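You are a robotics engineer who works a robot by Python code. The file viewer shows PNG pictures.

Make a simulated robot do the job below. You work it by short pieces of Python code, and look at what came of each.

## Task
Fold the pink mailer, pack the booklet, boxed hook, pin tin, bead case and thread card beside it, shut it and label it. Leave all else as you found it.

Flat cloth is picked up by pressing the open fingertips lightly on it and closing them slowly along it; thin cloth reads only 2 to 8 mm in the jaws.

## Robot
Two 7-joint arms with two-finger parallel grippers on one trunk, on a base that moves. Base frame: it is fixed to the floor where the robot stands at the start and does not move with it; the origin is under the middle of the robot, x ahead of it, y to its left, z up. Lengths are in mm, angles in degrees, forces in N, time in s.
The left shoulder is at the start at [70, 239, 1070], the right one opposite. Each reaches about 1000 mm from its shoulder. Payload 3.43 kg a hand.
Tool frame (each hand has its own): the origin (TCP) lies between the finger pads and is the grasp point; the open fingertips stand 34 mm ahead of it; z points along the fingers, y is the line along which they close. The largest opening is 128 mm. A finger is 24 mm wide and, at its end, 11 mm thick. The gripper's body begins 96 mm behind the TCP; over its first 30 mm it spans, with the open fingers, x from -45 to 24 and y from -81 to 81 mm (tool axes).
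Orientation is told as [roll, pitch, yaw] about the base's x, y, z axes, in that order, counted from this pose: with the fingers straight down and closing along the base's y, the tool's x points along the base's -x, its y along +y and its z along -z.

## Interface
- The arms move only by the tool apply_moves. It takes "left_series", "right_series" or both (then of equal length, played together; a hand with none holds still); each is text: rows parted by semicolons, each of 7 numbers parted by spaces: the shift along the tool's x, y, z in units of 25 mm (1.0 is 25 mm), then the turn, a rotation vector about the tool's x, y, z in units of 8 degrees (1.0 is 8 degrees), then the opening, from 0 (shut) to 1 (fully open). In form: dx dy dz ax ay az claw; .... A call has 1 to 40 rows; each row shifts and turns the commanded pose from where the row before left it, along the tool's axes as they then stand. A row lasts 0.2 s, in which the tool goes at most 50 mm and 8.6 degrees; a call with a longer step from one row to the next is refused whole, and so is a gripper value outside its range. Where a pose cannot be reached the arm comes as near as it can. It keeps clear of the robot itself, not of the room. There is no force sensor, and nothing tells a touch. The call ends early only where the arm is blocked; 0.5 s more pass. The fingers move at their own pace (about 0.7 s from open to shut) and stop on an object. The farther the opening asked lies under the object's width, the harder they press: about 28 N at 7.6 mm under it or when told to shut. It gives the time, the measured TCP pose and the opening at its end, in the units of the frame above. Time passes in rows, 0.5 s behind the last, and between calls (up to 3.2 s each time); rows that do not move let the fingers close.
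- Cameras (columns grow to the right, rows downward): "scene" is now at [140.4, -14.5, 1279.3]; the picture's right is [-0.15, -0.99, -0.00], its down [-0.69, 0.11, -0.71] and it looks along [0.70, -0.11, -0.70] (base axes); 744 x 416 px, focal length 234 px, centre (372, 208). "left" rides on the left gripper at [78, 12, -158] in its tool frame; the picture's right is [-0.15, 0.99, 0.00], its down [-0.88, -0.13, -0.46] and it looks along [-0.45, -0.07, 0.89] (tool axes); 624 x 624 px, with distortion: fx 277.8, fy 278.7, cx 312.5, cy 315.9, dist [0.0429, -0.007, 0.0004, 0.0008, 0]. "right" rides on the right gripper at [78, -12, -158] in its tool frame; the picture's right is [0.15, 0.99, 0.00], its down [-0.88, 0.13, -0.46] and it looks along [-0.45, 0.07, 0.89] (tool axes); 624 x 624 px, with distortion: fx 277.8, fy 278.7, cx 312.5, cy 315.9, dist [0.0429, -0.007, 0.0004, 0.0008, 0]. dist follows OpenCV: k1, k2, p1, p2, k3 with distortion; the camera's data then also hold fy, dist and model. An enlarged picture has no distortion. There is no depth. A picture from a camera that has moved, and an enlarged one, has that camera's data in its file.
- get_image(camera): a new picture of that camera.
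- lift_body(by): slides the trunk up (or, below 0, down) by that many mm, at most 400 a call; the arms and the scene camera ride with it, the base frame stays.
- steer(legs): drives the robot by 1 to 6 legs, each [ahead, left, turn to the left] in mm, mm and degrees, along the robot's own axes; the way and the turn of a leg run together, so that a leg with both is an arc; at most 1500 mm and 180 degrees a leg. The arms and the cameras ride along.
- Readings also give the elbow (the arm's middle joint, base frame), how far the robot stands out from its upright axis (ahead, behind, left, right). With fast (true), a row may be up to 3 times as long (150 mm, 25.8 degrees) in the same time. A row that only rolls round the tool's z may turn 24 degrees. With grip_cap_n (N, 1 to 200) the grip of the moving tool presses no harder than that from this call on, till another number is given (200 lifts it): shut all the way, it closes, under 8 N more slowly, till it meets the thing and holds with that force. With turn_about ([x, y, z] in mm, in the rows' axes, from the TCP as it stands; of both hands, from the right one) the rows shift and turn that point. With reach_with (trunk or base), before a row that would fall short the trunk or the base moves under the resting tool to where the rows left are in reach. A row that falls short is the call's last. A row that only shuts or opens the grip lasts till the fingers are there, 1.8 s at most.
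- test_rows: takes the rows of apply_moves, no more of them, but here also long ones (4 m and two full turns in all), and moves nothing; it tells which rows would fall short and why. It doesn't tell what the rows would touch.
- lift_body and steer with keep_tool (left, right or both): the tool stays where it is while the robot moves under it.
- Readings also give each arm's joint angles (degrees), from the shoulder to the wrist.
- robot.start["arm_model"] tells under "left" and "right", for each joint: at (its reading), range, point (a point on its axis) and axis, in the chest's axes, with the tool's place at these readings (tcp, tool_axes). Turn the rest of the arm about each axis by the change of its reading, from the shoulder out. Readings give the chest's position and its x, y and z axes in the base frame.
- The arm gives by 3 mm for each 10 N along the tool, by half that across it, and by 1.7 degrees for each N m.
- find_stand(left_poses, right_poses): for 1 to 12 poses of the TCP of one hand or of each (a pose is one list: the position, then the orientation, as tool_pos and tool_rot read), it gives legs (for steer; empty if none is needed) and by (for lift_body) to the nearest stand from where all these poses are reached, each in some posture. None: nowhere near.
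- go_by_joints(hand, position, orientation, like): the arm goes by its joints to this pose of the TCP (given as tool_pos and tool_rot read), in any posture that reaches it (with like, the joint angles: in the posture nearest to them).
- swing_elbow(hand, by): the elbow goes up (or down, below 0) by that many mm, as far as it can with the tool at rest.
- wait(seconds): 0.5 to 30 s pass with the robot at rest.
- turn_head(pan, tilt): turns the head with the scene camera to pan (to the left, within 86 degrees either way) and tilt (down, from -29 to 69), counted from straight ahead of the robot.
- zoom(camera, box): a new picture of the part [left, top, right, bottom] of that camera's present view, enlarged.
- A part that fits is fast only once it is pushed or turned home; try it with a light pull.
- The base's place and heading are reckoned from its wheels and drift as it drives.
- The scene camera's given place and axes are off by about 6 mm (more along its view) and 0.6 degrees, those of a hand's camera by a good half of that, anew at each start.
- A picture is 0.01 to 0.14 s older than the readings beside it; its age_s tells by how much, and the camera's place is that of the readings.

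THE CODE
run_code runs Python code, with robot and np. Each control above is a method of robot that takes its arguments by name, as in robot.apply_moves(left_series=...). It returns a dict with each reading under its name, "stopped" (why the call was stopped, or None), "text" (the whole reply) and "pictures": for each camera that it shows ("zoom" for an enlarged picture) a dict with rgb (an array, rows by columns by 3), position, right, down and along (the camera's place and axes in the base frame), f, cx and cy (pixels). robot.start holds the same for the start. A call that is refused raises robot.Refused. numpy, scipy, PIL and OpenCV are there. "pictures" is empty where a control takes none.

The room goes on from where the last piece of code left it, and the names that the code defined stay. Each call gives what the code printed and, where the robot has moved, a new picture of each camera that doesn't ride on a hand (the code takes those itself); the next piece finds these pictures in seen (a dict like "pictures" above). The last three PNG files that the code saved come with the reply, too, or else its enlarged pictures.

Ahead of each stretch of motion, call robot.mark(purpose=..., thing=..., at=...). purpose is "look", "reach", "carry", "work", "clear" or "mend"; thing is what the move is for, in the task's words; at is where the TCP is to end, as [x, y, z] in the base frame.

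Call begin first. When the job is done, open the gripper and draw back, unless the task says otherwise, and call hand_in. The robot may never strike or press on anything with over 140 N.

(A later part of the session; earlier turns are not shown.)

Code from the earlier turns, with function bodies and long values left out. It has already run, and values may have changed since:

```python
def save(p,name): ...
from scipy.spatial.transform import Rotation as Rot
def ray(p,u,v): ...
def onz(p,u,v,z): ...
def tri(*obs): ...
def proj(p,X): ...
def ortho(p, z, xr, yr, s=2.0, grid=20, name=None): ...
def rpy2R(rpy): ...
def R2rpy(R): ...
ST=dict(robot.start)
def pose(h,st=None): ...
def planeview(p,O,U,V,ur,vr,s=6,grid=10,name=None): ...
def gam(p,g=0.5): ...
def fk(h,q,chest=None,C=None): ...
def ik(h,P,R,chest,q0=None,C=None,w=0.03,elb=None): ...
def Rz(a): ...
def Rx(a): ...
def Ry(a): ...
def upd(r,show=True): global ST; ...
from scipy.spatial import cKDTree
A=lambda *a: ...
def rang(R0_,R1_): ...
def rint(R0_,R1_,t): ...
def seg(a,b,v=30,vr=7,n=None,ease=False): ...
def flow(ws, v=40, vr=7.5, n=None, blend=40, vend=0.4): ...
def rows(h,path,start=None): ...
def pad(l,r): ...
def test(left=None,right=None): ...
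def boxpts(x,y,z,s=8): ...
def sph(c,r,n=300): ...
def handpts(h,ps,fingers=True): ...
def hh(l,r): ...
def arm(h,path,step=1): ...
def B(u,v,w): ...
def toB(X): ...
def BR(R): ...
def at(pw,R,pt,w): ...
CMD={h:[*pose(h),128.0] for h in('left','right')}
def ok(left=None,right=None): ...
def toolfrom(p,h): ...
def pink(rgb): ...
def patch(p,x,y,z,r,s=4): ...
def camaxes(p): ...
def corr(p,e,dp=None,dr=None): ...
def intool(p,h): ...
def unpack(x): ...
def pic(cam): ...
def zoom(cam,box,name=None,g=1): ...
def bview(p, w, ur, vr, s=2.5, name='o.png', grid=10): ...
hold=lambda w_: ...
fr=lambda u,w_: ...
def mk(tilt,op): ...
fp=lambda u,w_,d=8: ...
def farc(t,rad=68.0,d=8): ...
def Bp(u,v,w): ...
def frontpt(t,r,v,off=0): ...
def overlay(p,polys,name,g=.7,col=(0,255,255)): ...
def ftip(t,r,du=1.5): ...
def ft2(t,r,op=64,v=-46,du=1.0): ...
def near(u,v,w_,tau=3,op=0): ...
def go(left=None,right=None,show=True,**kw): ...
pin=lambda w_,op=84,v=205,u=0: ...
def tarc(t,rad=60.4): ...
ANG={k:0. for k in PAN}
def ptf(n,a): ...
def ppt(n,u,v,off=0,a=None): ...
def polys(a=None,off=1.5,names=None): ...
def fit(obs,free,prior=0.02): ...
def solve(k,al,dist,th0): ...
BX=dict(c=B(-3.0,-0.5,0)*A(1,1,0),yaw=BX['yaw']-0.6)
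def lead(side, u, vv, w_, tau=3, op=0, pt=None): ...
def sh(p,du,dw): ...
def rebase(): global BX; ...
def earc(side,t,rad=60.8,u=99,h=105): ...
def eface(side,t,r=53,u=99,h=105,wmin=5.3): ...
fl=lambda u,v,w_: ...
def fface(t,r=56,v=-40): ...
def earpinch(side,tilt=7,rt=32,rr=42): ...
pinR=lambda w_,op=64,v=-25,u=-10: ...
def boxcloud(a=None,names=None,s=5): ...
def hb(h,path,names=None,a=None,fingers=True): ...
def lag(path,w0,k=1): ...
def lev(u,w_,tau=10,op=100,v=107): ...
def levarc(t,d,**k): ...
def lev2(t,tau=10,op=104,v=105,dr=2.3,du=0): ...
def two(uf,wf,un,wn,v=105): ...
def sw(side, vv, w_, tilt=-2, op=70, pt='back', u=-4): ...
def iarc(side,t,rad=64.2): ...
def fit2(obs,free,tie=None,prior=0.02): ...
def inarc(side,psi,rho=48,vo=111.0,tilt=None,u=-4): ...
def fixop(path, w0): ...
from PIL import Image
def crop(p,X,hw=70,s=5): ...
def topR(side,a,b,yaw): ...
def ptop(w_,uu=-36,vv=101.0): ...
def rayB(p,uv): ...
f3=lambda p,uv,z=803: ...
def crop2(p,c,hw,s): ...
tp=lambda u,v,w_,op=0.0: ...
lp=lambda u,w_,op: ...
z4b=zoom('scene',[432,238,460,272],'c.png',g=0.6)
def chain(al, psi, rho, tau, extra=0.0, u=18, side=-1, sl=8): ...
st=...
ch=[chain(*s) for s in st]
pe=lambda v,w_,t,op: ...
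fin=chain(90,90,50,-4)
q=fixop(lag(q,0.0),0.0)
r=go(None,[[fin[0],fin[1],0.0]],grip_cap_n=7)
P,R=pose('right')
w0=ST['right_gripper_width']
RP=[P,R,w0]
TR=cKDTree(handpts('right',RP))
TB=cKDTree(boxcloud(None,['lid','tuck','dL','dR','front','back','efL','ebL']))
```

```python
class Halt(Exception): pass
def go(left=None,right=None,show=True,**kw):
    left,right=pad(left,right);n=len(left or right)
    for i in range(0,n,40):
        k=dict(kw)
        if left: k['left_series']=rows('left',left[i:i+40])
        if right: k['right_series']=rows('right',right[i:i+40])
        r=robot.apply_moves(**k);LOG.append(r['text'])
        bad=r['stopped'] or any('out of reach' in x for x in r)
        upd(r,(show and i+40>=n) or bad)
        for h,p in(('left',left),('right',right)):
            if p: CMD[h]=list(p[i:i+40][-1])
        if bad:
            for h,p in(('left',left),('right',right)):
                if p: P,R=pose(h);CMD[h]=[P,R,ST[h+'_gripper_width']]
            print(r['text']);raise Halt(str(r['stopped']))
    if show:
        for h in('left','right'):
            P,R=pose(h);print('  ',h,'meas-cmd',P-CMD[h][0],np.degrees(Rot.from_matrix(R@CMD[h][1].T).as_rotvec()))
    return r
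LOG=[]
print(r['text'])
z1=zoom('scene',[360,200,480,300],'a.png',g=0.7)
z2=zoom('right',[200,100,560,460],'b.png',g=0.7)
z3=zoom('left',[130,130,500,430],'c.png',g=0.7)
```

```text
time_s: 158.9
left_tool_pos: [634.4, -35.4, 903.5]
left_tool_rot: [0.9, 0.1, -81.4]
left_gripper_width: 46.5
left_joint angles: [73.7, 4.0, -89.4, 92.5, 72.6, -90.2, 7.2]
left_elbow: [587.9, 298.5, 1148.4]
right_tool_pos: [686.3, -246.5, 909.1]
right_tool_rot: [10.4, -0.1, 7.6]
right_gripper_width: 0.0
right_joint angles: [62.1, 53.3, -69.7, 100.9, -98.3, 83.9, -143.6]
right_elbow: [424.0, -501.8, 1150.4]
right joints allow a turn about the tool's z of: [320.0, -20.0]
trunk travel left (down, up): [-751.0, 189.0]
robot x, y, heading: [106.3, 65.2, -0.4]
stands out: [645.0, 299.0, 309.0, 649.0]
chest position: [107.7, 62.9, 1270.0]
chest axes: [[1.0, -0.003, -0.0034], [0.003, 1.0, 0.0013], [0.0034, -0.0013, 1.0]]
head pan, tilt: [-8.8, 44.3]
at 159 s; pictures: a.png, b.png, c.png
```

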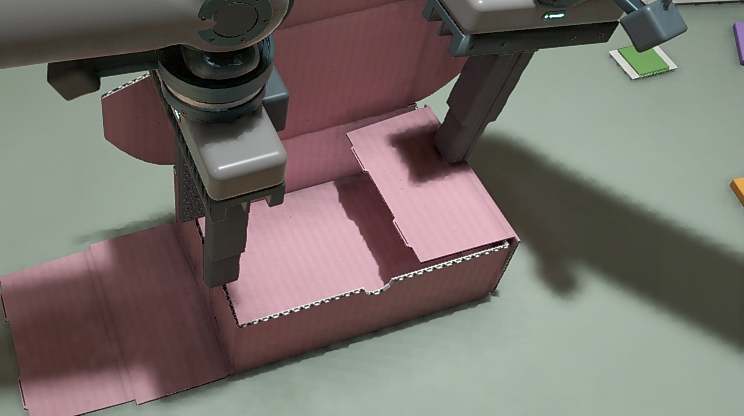

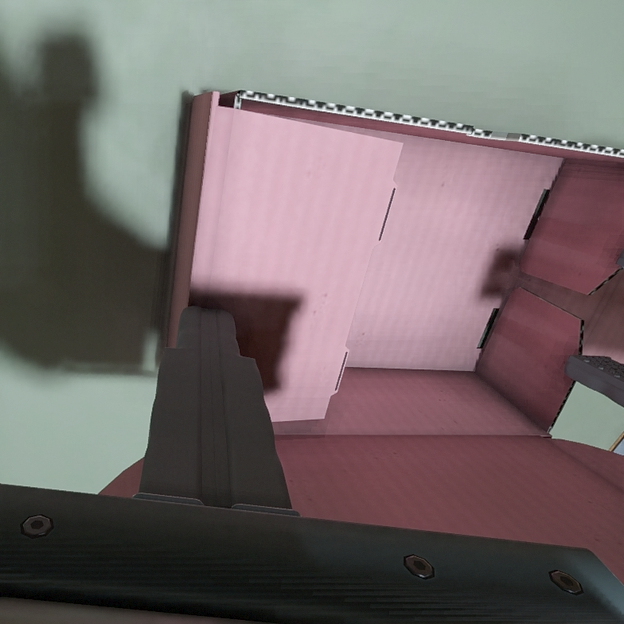

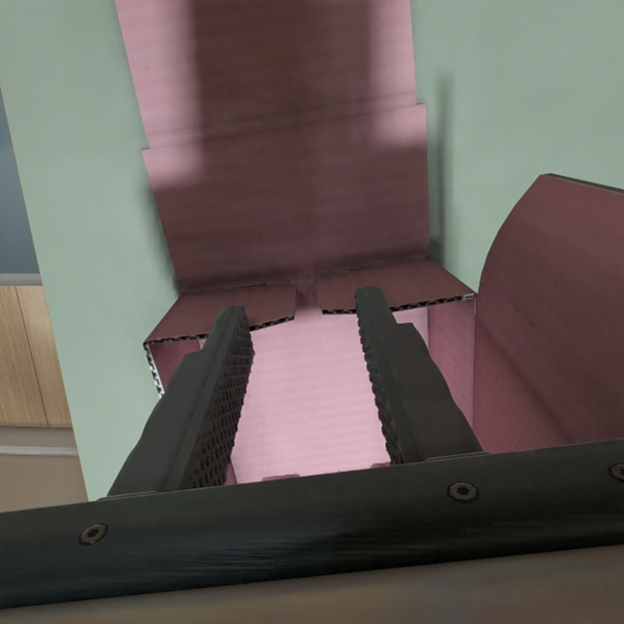

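```python
ANG.update(oR=84,sR=80,iR=15)
obs=[(z1,'iR',-63,-253.5,-1.5,(421,260)),(z1,'iR',63,-253.5,-1.5,(347,133)),(z1,'oR',-70,-179,0,(519,241)),(z1,'oR',-70,-108,0,(495,291)),(z1,'front',-139.3,-105,0,(508,244)),(z1,'back',138.5,-105,0,(417,103)),(z1,'front',-139.3,105,0,(241,325)),(z1,'oL',-70,179,1.5,(137,402)),(z1,'oL',70,179,1.5,(89,246)),
(z2,'iR',-63,-253.5,-1.5,(403,143)),(z2,'iR',63,-253.5,-1.5,(324,418)),(z2,'oR',-70,-179,0,(215,92)),(z2,'front',-139.3,-105,0,(238,94)),(z2,'back',138.5,105,1.5,(550,435)),(z2,'base',67.2,103.5,1.5,(476,370)),
(z3,'oL',-70,179,1.5,(142,149)),(z3,'oL',70,179,1.5,(426,104)),(z3,'front',-139.3,105,0,(145,342)),(z3,'ebL',137,105,0,(475,293))]
fit(obs,['du','dv','dyaw','front','back','oR','sR','iR'])
rebase()
P,R=pose('right');print(toB(P+R@A(0,0,34)),toB(ppt('iR',0,-253.5,-1.5)),toB(ppt('iR',0,-185,-1.5)),toB(ppt('oR',0,-179,0)))
P,R=pose('left');print(toB(P+R@A(0,0,34)),toB(CMD['left'][0]+CMD['left'][1]@A(0,0,34)))
z4=zoom('scene',[425,215,455,240],'a.png',g=0.6)
overlay(z2,polys(),'b.png')
```

```text
{'du': np.float64(3.9), 'dv': np.float64(0.3), 'dyaw': np.float64(0.5), 'front': np.float64(88.8), 'back': np.float64(86.4), 'oR': np.float64(87.1), 'sR': np.float64(87.5), 'iR': np.float64(7.5)} res [1.  1.2 0.6 3.1 1.8 1.1 1.8 2.3 0.8 0.9 0.7 0.3 1.7 1.8 3.2 0.5 1.4 1.4 1.4]
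{'c': array([ 651.1, -139.4,    0. ]), 'yaw': np.float64(8.648225530378323)}
[  18.8 -105.1   75.7] [  0.  -37.1  72.1] [  -0.  -105.6   74.5] [   0.  -111.6   72.4]
[ -0.4 105.4  69.5] [ -5.  104.4  61. ]
at 159 s; pictures: a.png, b.png
```

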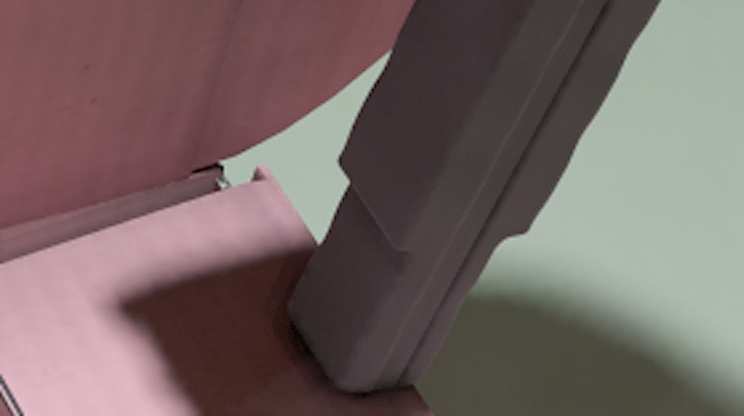

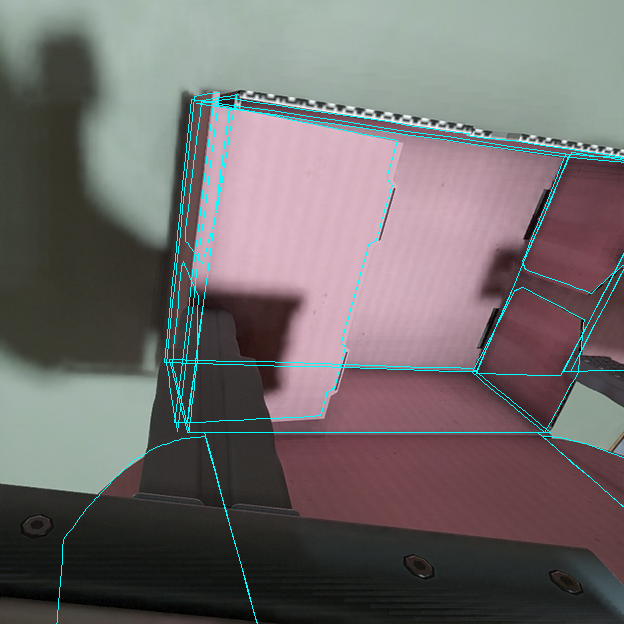

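```python
P,R=pose('right');CMD['right']=[P,R,0.0]
q=[pe(103,74.6,3,0),pe(101,72.5,-4,0),pe(98,71,-9,12),pe(94,69.5,-9,36),pe(89,68,-5,60),pe(83,66,2,60),pe(76,64,9,60),pe(70,61.5,15,60)]
q=lag(q,0.0)
print([round(p[2]) for p in q]);d=hh(None,q);print(d,hb('right',q,['lid','dR','tuck','back','front']))
if d.min()>20 and ok(None,q):
    robot.mark(purpose='mend',thing='right side wall that sprang open',at=[float(x) for x in q[-1][0]])
    r=go(None,q,grip_cap_n=30)
    z1=zoom('scene',[410,205,490,275],'a.png',g=0.7)
    z2=zoom('right',[200,100,560,460],'b.png',g=0.7)
    P,R=pose('right');w0=ST['right_gripper_width'];print('right pads',toB(P+R@A(0,w0/2,34)),toB(P+R@A(0,-w0/2,34)))
```

```text
[0, 0, 0, 12, 36, 60, 60, 60]
[ 88.  57.  37.  45.  70.  96. 105. 114.] [20. 20. 19. 19. 20. 20. 19. 18.]
test: every row is in reach
t 161.0 stopped None
  left [634.2, -36.6, 903.8] [0.9, -0.1, -81.3] w 46.6 elb [587.9, 298.5, 1148.4] q [74, 4, -89, 93, 73, -90, 7]
  right [684.7, -244.0, 881.8] [15.3, 0.2, 8.4] w 60.5 elb [416.3, -501.5, 1135.1] q [59, 53, -69, 98, -96, 80, -148]
  chest [107.7, 62.8, 1269.7] out [649.0, 299.0, 309.0, 649.0] base [106.3, 65.2, -0.4]
   left meas-cmd [3.7 0.3 8.8] [ 0.  -0.9  0. ]
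   right meas-cmd [-0.4 -0.8 -4.8] [ 0.3  0.2 -0.2]
right pads [ 17.5 -70.3  57. ] [  17.2 -128.7   41. ]
at 161 s; pictures: scene, a.png, b.png
```

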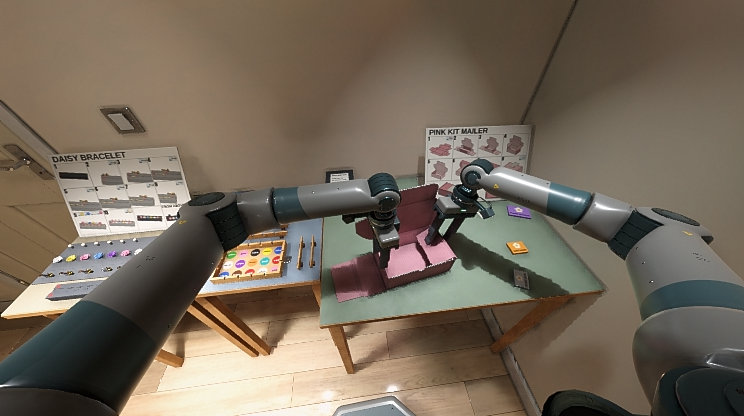

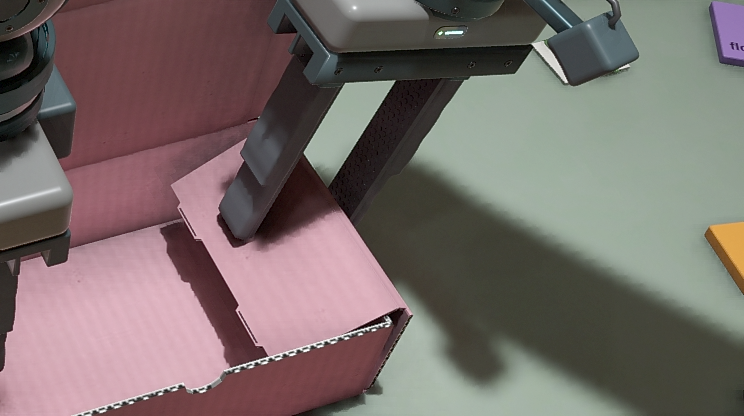

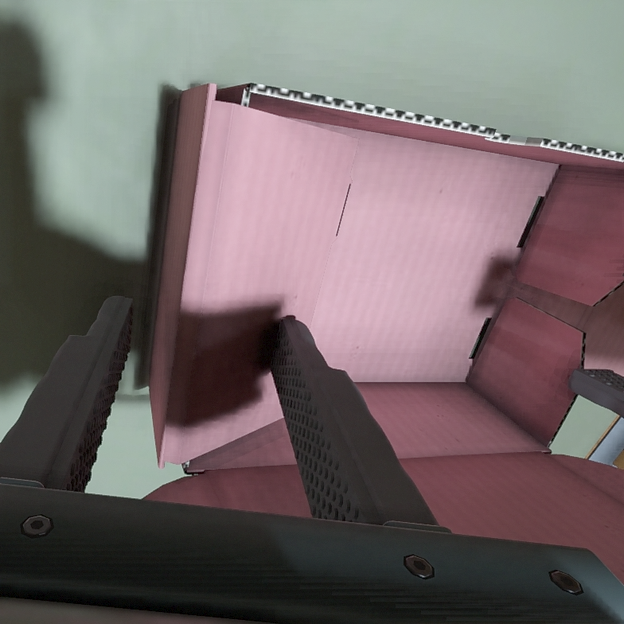

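```python
CMD['right'][0]=CMD['right'][0]+A(0,0,-6)
ANG.update(oR=83,sR=85,iR=38)
obs=[(z1,'iR',63,-253.5,-1.5,(171,185)),(z1,'oR',-70,-179,0,(410,316)),(z1,'oR',-70,-108,0,(370,389)),(z1,'front',-139.3,-105,0,(387,321)),
(z2,'iR',-63,-253.5,-1.5,(358,139)),(z2,'oR',70,-179,0,(163,467)),(z2,'oR',-70,-179,0,(212,85)),(z2,'front',-139.3,-105,0,(246,88)),(z2,'back',138.5,105,1.5,(549,452)),(z2,'base',67.2,103.5,1.5,(467,381)),(z2,'back',138.5,-105,0,(186,469))]
fit(obs,['du','dv','dyaw','front','back','oR','sR','iR'])
st=[(85,31,44,14,8),(87,39,46,12,2),(88,48,48,10,1),(89,56,50,8,1),(89,64,50,5,1),(89,72,50,2,1),(90,79,50,-1,1),(90,85,50,-3,1)]
ch=[chain(*s,u=17,sl=0) for s in st]
fin=chain(90,90,50,-4,u=17,sl=0);fin[0]=fin[0]+Rz(BX['yaw'])@A(0,0.5+ANG['dv'],0)
q=fixop(lag(ch+[[fin[0],fin[1],17.0]]*2,60.0),60.0)
for p in q: print(toB(p[0]+p[1]@A(0,p[2]/2,34)).round(1),toB(p[0]+p[1]@A(0,-p[2]/2,34)).round(1),round(p[2],1))
```

```text
{'du': np.float64(-0.4), 'dv': np.float64(0.3), 'dyaw': np.float64(-0.4), 'front': np.float64(88.6), 'back': np.float64(84.3), 'oR': np.float64(83.3), 'sR': np.float64(76.9), 'iR': np.float64(46.0)} res [0.9 0.8 3.2 2.2 0.6 0.9 0.5 1.3 1.4 2.1 1.6]
[ 17.  -66.7  55. ] [  17.  -124.9   40.5] 60.0
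[ 17.  -66.2  48.1] [  17.  -116.9   37.3] 51.8
[ 17.  -69.6  40.4] [  17.  -113.6   32.6] 44.7
[ 17.  -72.6  33.9] [  17.  -112.7   28.3] 40.5
[ 17.  -77.1  29.9] [  17.  -113.9   26.6] 37.0
[ 17.  -83.2  26.5] [  17.  -114.1   25.4] 30.9
[ 17.  -88.9  24.2] [  17.  -113.4   24.7] 24.5
[ 17.  -94.5  23. ] [  17.  -114.7   24.1] 20.3
[ 17.  -97.5  22.3] [  17.  -114.4   23.5] 16.9
[ 17.  -97.5  22.3] [  17.  -114.4   23.5] 16.9
at 161 s; pictures: none, as the robot has not moved
```

```python
c=CMD['left']
ql=[[c[0]+A(0,0,-3),c[1],c[2]],[c[0]+A(0,0,-5.5),c[1],40.0],[c[0]+A(0,0,-7.5),c[1],34.0]]
d=hh(ql,q);print(d)
if d.min()>20 and ok(ql,q):
    r=go(ql,q,grip_cap_n=20,show=False)
    r=go(None,[[fin[0],fin[1],0.0]],grip_cap_n=7)
    z4d=zoom('scene',[432,238,460,272],'a.png',g=0.6)
    z2=zoom('right',[200,100,560,460],'b.png',g=0.7)
    z3=zoom('left',[130,130,500,430],'c.png',g=0.7)
    P,R=pose('right');w0=ST['right_gripper_width'];print('right pads',toB(P+R@A(0,w0/2,34)),toB(P+R@A(0,-w0/2,34)))
    P,R=pose('left');print('left tip',toB(P+R@A(0,0,34)))
```

```text
[108.  99.  94.  91.  87.  83.  73.  67.  64.  64.]
test: every row is in reach
t 164.4 stopped None
  left [634.2, -37.9, 899.7] [0.8, 0.0, -81.3] w 33.0 elb [587.3, 298.0, 1150.0] q [73, 4, -90, 92, 72, -90, 7]
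  right [681.4, -235.3, 862.1] [-2.7, -0.1, 8.6] w 23.4 elb [449.4, -472.7, 1129.8] q [62, 48, -77, 102, -112, 88, -136]
  chest [107.2, 64.9, 1270.1] out [632.0, 299.0, 310.0, 616.0] base [106.3, 65.2, -0.4]
   left meas-cmd [ 3.7 -1.  12.2] [ 0.1 -0.8  0. ]
   right meas-cmd [-2.1  3.9  5.2] [ 1.3  0.1 -0. ]
right pads [ 15.6 -89.3  27.6] [  15.6 -112.7   28.7]
left tip [ -1.  102.9  65.7]
at 164 s; pictures: scene, a.png, b.png, c.png
```

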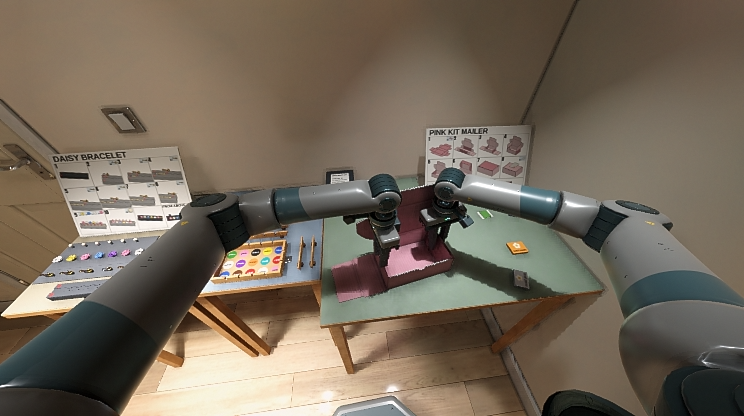

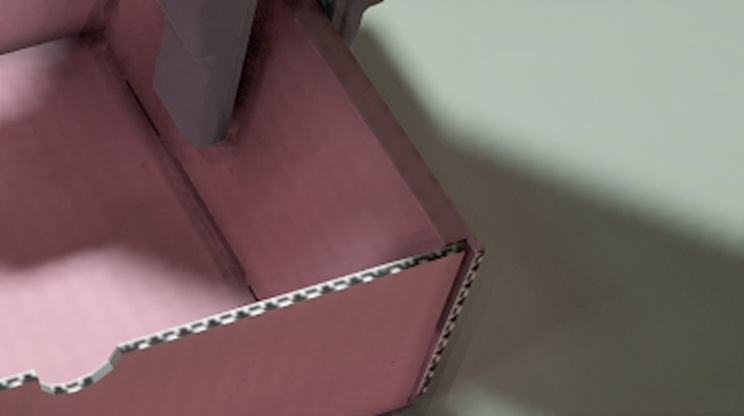

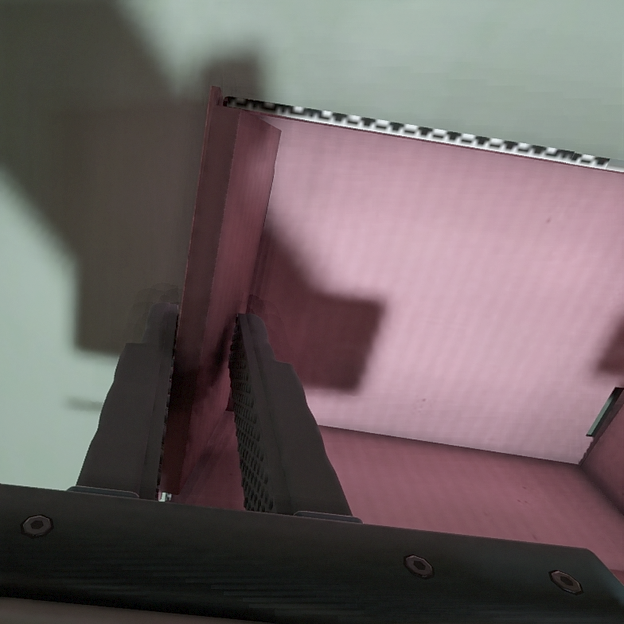

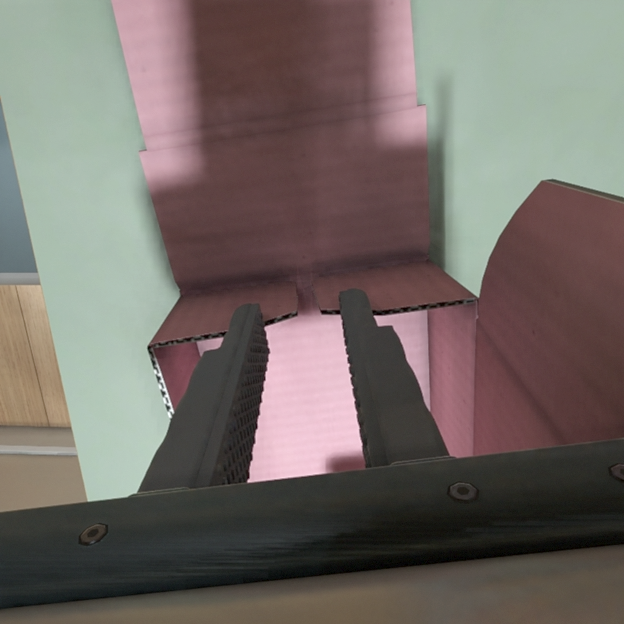

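```python
c=CMD['right']
q=[[c[0]+A(0,0,4)+Rz(BX['yaw'])@A(0,1,0),c[1],0.0],[c[0]+A(0,0,7)+Rz(BX['yaw'])@A(0,1,0),c[1],0.0],[c[0]+A(0,0,7)+Rz(BX['yaw'])@A(0,0.5,0),c[1],0.0]]
robot.mark(purpose='work',thing='right inner wall, pressed out against the ears',at=[float(x) for x in q[-1][0]])
r=go(None,q,grip_cap_n=28)
z4e=zoom('scene',[432,238,460,272],'a.png',g=0.6)
z2=zoom('right',[260,130,420,330],'b.png',g=0.6)
P,R=pose('right');w0=ST['right_gripper_width'];print('right pads',toB(P+R@A(0,w0/2,34)),toB(P+R@A(0,-w0/2,34)))
```

```text
t 165.6 stopped None
  left [634.1, -38.4, 899.7] [0.8, 0.2, -81.4] w 32.7 elb [587.3, 298.0, 1150.0] q [73, 4, -90, 92, 72, -90, 7]
  right [682.4, -239.7, 866.1] [-2.4, 0.0, 8.4] w 9.3 elb [449.8, -473.7, 1136.8] q [62, 48, -76, 102, -111, 88, -136]
  chest [106.5, 62.5, 1270.8] out [634.0, 299.0, 309.0, 619.0] base [106.3, 65.1, -0.4]
   left meas-cmd [ 3.6 -1.5 12.2] [ 0.3 -0.8 -0.1]
   right meas-cmd [-1.  -1.   2.2] [ 1.6  0.2 -0.2]
right pads [  15.9 -100.7   31.9] [  15.8 -109.9   32.3]
at 166 s; pictures: scene, a.png, b.png
```

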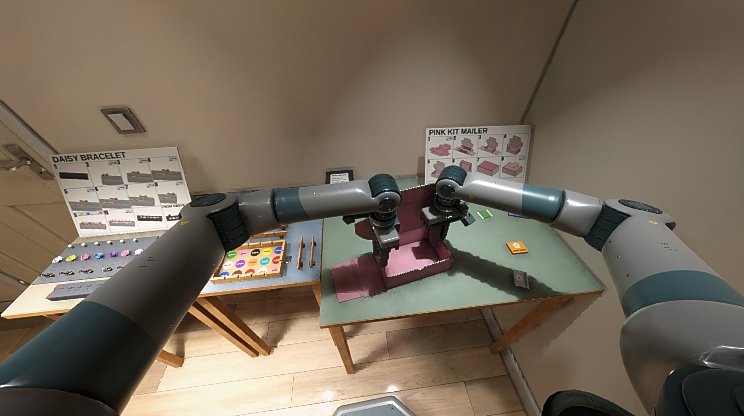

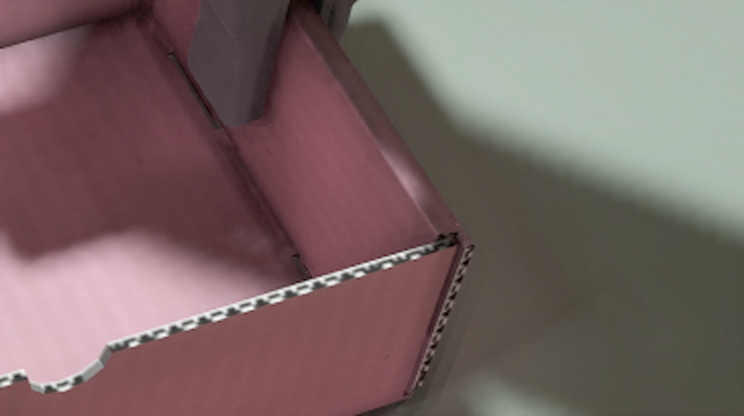

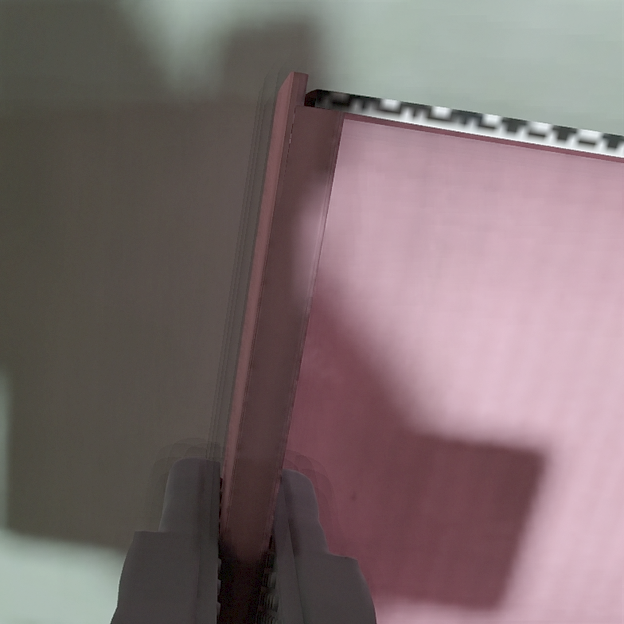

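```python
ps=pic('scene')
c=proj(ps,B(-10,-103,20))[0];s1=zoom('scene',[c[0]-22,c[1]-18,c[0]+22,c[1]+10],'a.png',g=0.55)
ims=[np.hstack([crop(p,X1,40,6),crop(p,X2,40,6)]) for p,X1,X2 in((z4e,B(-66,-105,70),B(36,-101,5)),)]
im=np.vstack(ims).astype(float)/255
Image.fromarray((im**0.7*255).astype(np.uint8)).save('b.png')
```

```text
at 166 s; pictures: a.png, b.png
```

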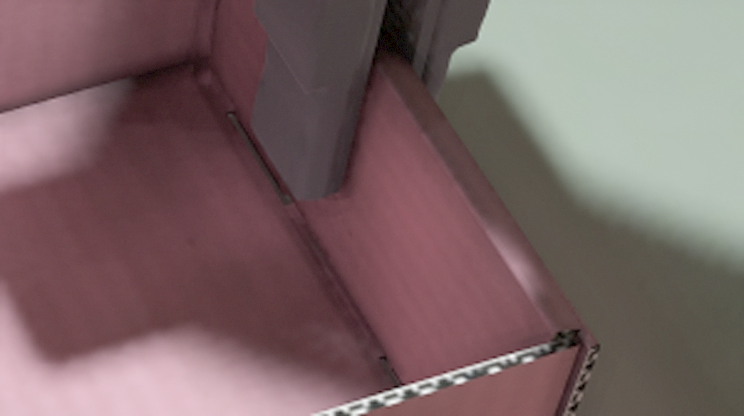

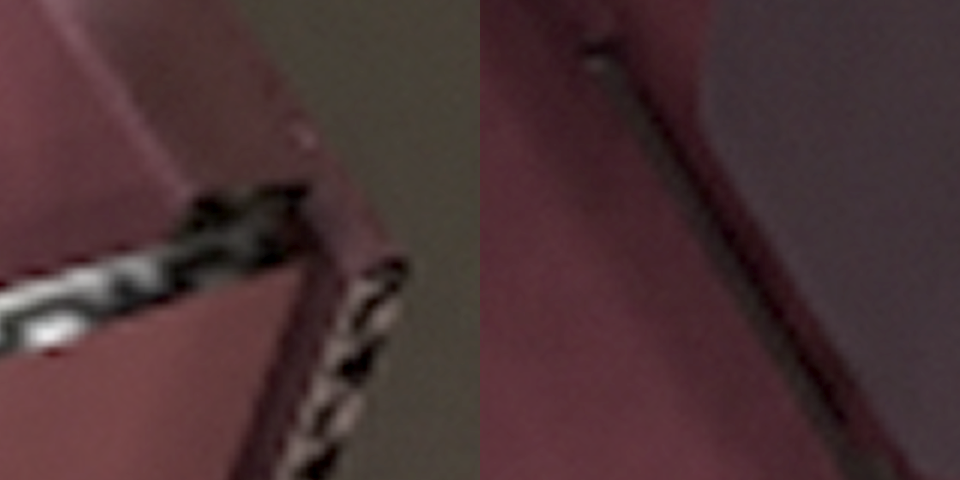

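```python
c=CMD['left'];ql=[[c[0],c[1],38.0]]
a=sw(-1,104.3,32,tilt=0,op=0,pt='pad',u=17);a[2]=22.0
c=CMD['right'];m=[c[0]*0.5+a[0]*0.5+A(0,0,-2),rint(c[1],a[1],0.5),0.0]
robot.mark(purpose='work',thing='check that the tabs of the right side wall hold',at=[float(x) for x in a[0]])
r=go(ql,[m,a,a],grip_cap_n=20)
z4f=zoom('scene',[432,238,460,272],'a.png',g=0.6)
z2=zoom('right',[260,130,420,330],'b.png',g=0.6)
ims=[np.hstack([crop(p,B(-66,-105,70),40,6),crop(p,B(36,-101,5),40,6)]) for p in(z4e,z4f)]
Image.fromarray(((np.vstack(ims)/255)**0.7*255).astype(np.uint8)).save('c.png')
P,R=pose('right');w0=ST['right_gripper_width'];print('right pads',toB(P+R@A(0,w0/2,34)),toB(P+R@A(0,-w0/2,34)))
```

```text
t 167.3 stopped None
  left [635.1, -37.8, 902.2] [1.1, 0.1, -81.5] w 36.6 elb [584.5, 298.2, 1148.5] q [74, 4, -90, 92, 72, -90, 7]
  right [682.6, -240.8, 868.2] [0.0, 0.2, 8.5] w 22.1 elb [445.8, -481.7, 1135.4] q [62, 49, -75, 102, -109, 87, -138]
  chest [106.9, 62.7, 1270.8] out [636.0, 299.0, 309.0, 625.0] base [106.3, 65.2, -0.4]
   left meas-cmd [ 4.6 -0.9 14.7] [ 0.3 -1.1 -0.2]
   right meas-cmd [-1.  -0.9  2.2] [-0.   0.2 -0.1]
right pads [ 15.8 -93.9  34.2] [  15.7 -116.    34.2]
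at 167 s; pictures: scene, a.png, b.png, c.png
```

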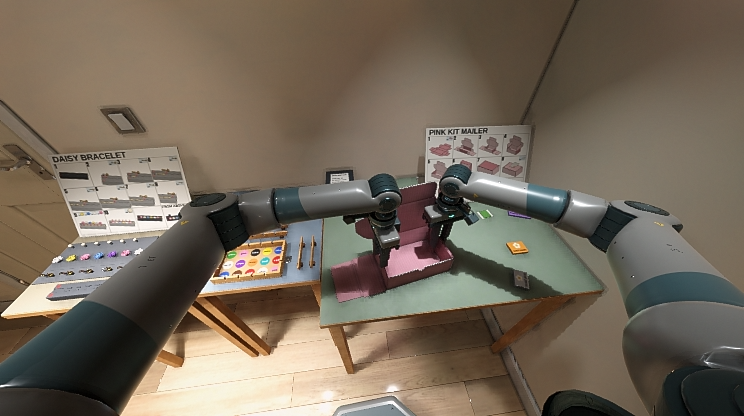

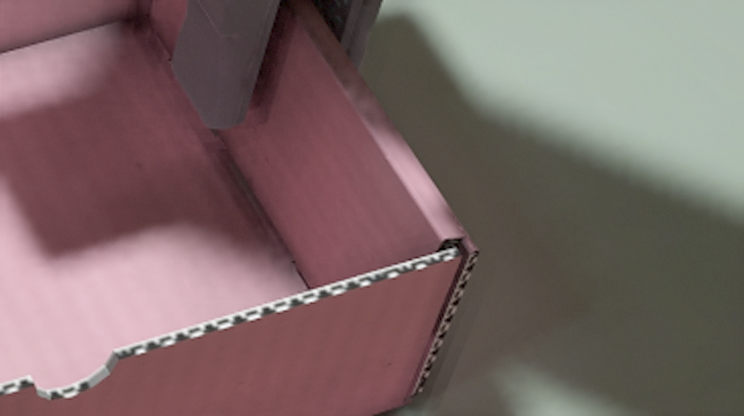

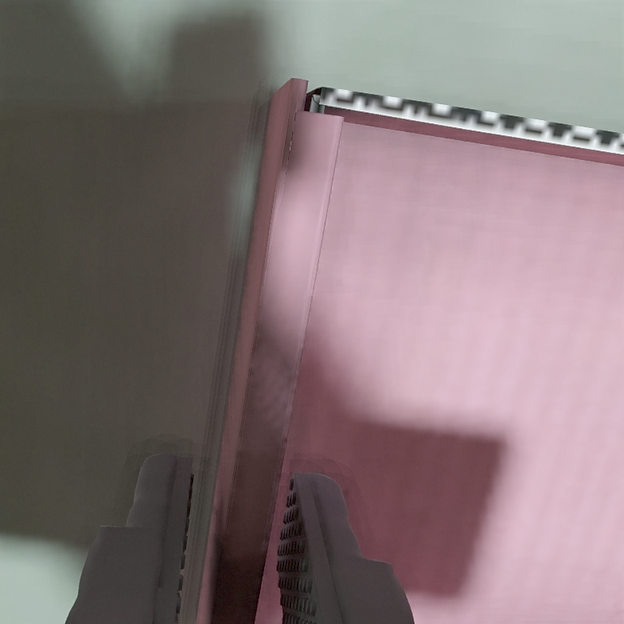

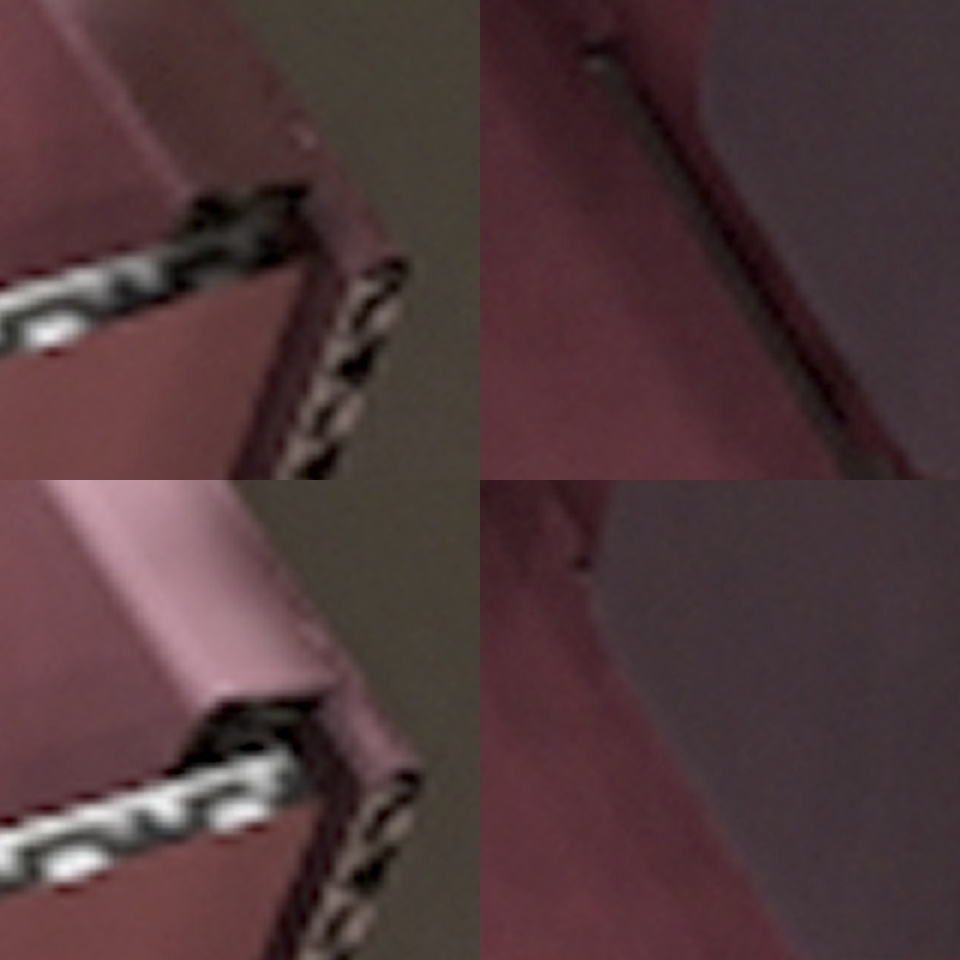

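```python
R0=BR(np.eye(3))
q=[tp(17,-104.3,56,22),tp(17,-104,80,22),tp(17,-101,88,22),tp(17,-96,84,0),tp(17,-95.5,75,0),tp(17,-95.5,68,0),tp(17,-95.5,62,0),tp(17,-95.5,57,0)]
d=hh(None,q);print(d)
if d.min()>20 and ok(None,q):
    robot.mark(purpose='work',thing='top of the right side wall, pressed down so its tabs click',at=[float(x) for x in q[-1][0]])
    r=go(None,q)
    z4g=zoom('scene',[432,238,460,272],'a.png',g=0.6)
    ims=[np.hstack([crop(p,B(-66,-105,70),40,6),crop(p,B(36,-101,5),40,6)]) for p in(z4f,z4g)]
    Image.fromarray(((np.vstack(ims)/255)**0.7*255).astype(np.uint8)).save('c.png')
    P,R=pose('right');print('right tip',toB(P+R@A(0,0,34)))
    pr=pic('right');c=proj(pr,B(-58,-106,73))[0];e2=zoom('right',[c[0]-30,c[1]-30,c[0]+30,c[1]+30],'b.png',g=0.6)
```

```text
[79. 77. 71. 68. 71. 71. 70. 70.]
test: every row is in reach
t 169.1 stopped None
  left [633.3, -37.6, 901.1] [1.4, -0.1, -81.4] w 36.6 elb [583.1, 296.4, 1148.1] q [73, 4, -90, 92, 72, -90, 7]
  right [680.7, -231.3, 906.4] [0.1, 0.0, 8.3] w 0.3 elb [449.9, -479.9, 1148.3] q [65, 49, -74, 104, -107, 90, -136]
  chest [104.1, 64.5, 1270.0] out [632.0, 299.0, 310.0, 624.0] base [106.3, 65.2, -0.4]
   left meas-cmd [ 2.8 -0.7 13.6] [ 0.1 -1.4 -0.1]
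   right meas-cmd [-1.6 -0.1 15.4] [ 0.1  0.  -0.3]
right tip [ 15.4 -95.3  72.4]
at 169 s; pictures: scene, a.png, c.png, b.png
```

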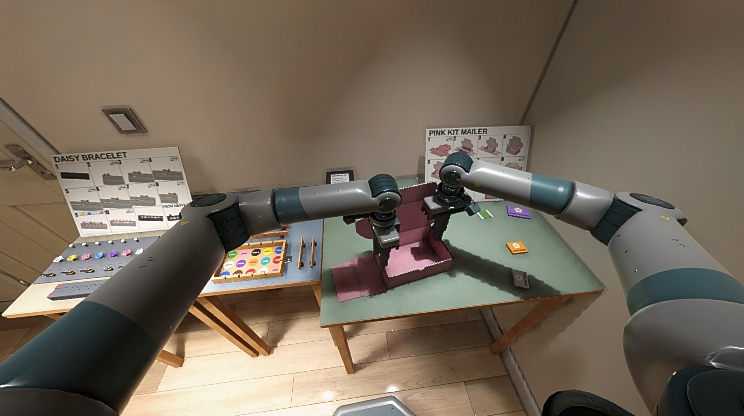

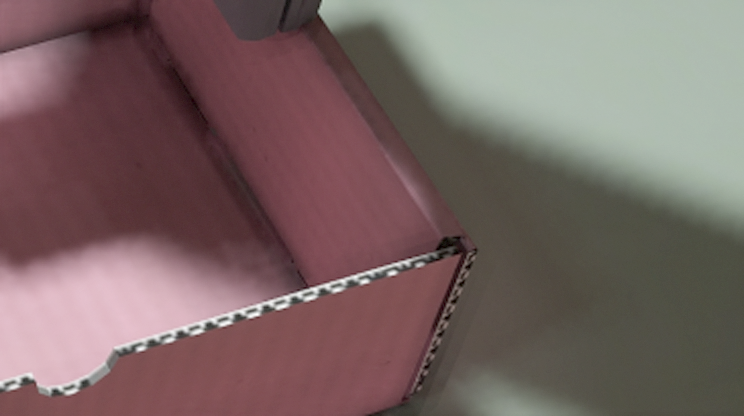

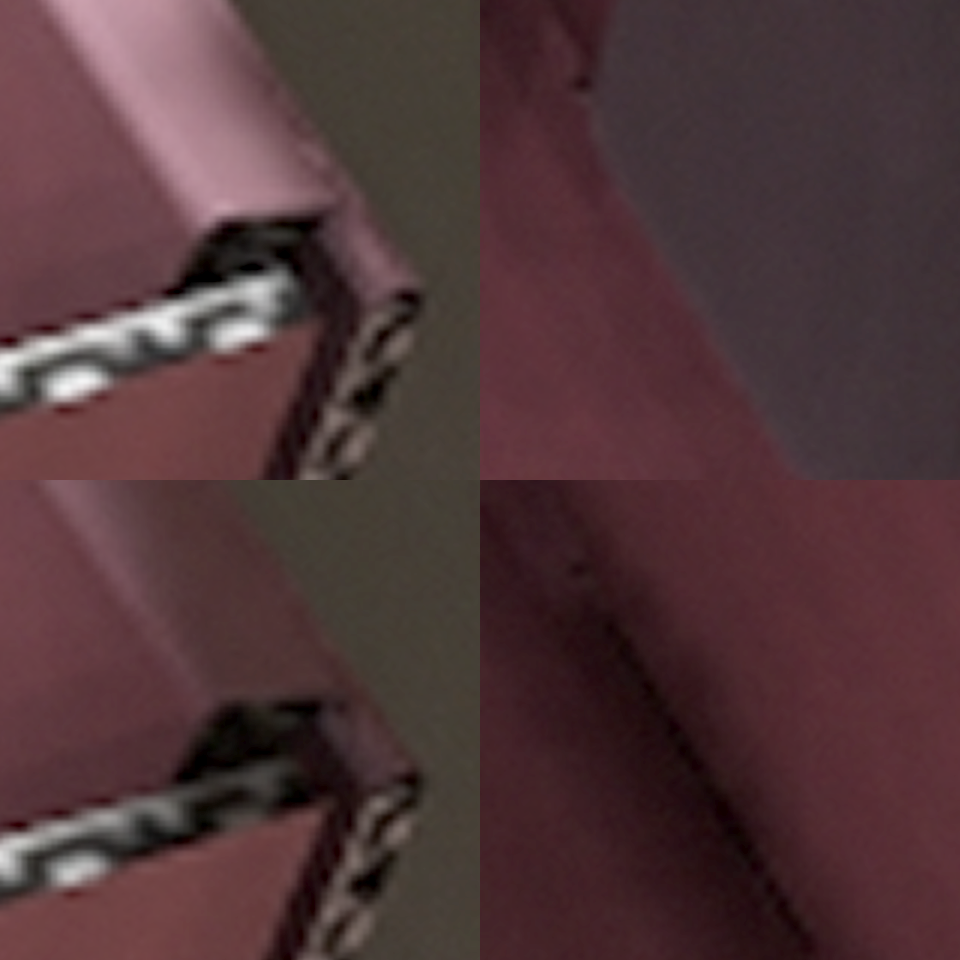

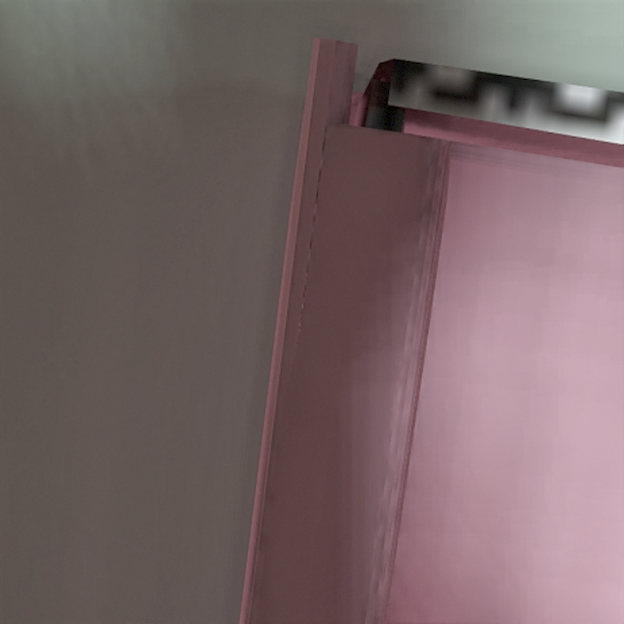

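```python
def crop3(p,c,hw=30,s=8):
    a=crop2(p,c,hw,s).astype(float);lo,hi=np.percentile(a,1),np.percentile(a,92);return (np.clip((a-lo)/(hi-lo),0,1)**0.8*255).astype(np.uint8)
s2=zoom('scene',[436,240,452,256],'b.png',g=0.5)
ims=[np.hstack([crop3(p,c1),crop3(p,c2),crop3(p,c3)]) for p,c1,c2,c3 in((z4b,(468,258),(198,105),(305,285)),(z4g,(458,245),(188,92),(295,272)))]
Image.fromarray(np.vstack(ims)).save('c.png')
```

```text
at 169 s; pictures: b.png, c.png
```

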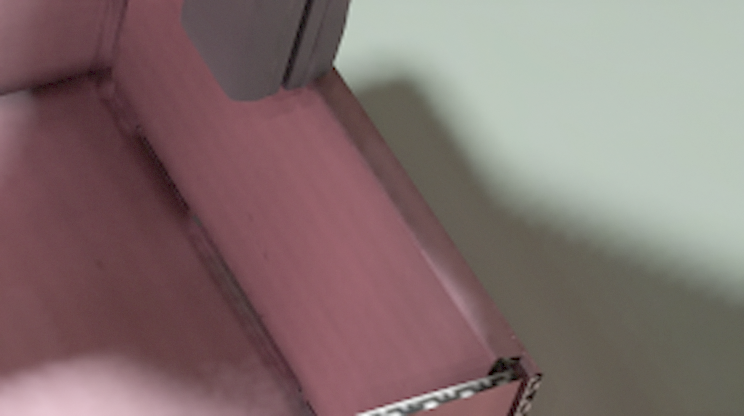

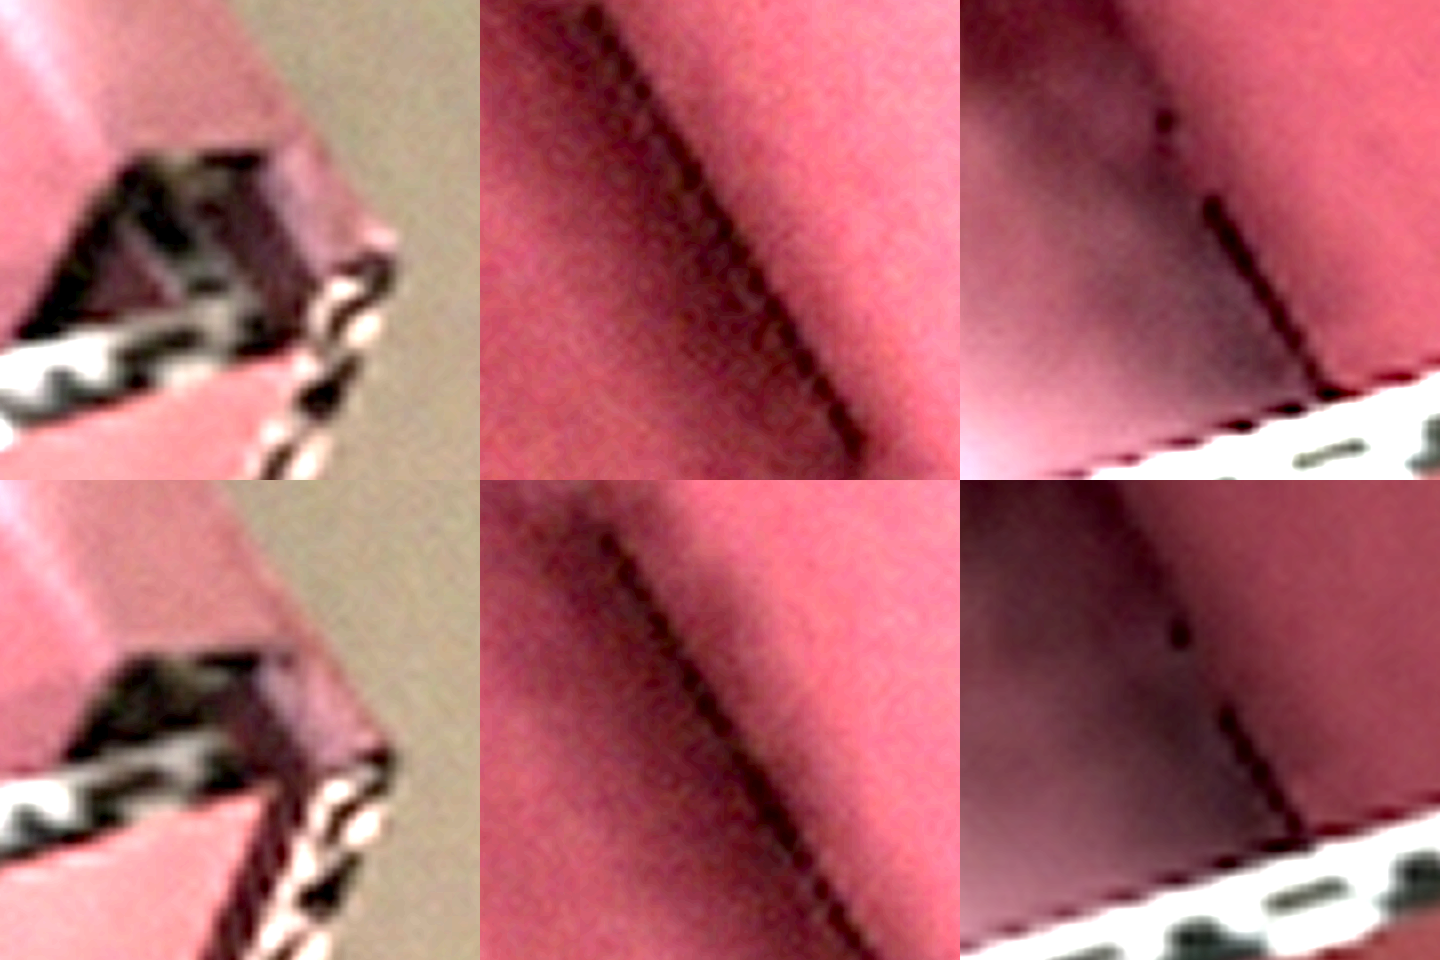

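```python
Rtp=BR(Rx(-3.5))
tq=lambda w_,op,v=106.0: at(B(17,-v,w_),Rtp,(0,0,34),op)
q=[tp(17,-95.5,70,0),tp(17,-97,81,0),tp(17,-103.5,84,26),at(B(17,-105,62),rint(R0,Rtp,0.5),(0,0,34),26),tq(40,26,105.5),tq(31,26)]
d=hh(None,q);print(d)
if d.min()>20 and ok(None,q):
    robot.mark(purpose='work',thing='right inner wall, pressed out against the ears and down',at=[float(x) for x in tq(20,0)[0]])
    r=go(None,q,show=False)
    q=[tq(31,0)]+[tq(x,0) for x in(26,21,16,12,10)]
    r=go(None,q,grip_cap_n=20)
    z4h=zoom('scene',[432,238,460,272],'a.png',g=0.6)
    ims=[np.hstack([crop3(p,c1),crop3(p,c3)]) for p,c1,c3 in((z4e,(455,240),(298,265)),(z4h,(458,245),(298,270)))]
    Image.fromarray(np.vstack(ims)).save('c.png')
    P,R=pose('right');w0=ST['right_gripper_width'];print('right pads',toB(P+R@A(0,w0/2,34)),toB(P+R@A(0,-w0/2,34)))
```

```text
[71. 70. 75. 71. 64. 65.]
test: every row is in reach
t 172.9 stopped None
  left [633.3, -37.6, 901.1] [1.4, -0.2, -81.4] w 36.6 elb [587.5, 298.4, 1150.2] q [73, 4, -90, 92, 72, -90, 7]
  right [684.0, -238.8, 865.8] [-2.5, -0.3, 8.4] w 9.8 elb [447.0, -474.0, 1134.5] q [62, 48, -76, 102, -111, 88, -137]
  chest [104.1, 63.8, 1271.6] out [634.0, 299.0, 310.0, 618.0] base [106.3, 65.1, -0.4]
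   left meas-cmd [ 2.8 -0.7 13.6] [ 0.  -1.4 -0.1]
   right meas-cmd [ 0.4  0.8 21.9] [ 1.  -0.1 -0.2]
right pads [ 17.8 -99.8  31.6] [  17.7 -109.6   32. ]
at 173 s; pictures: scene, a.png, c.png
```

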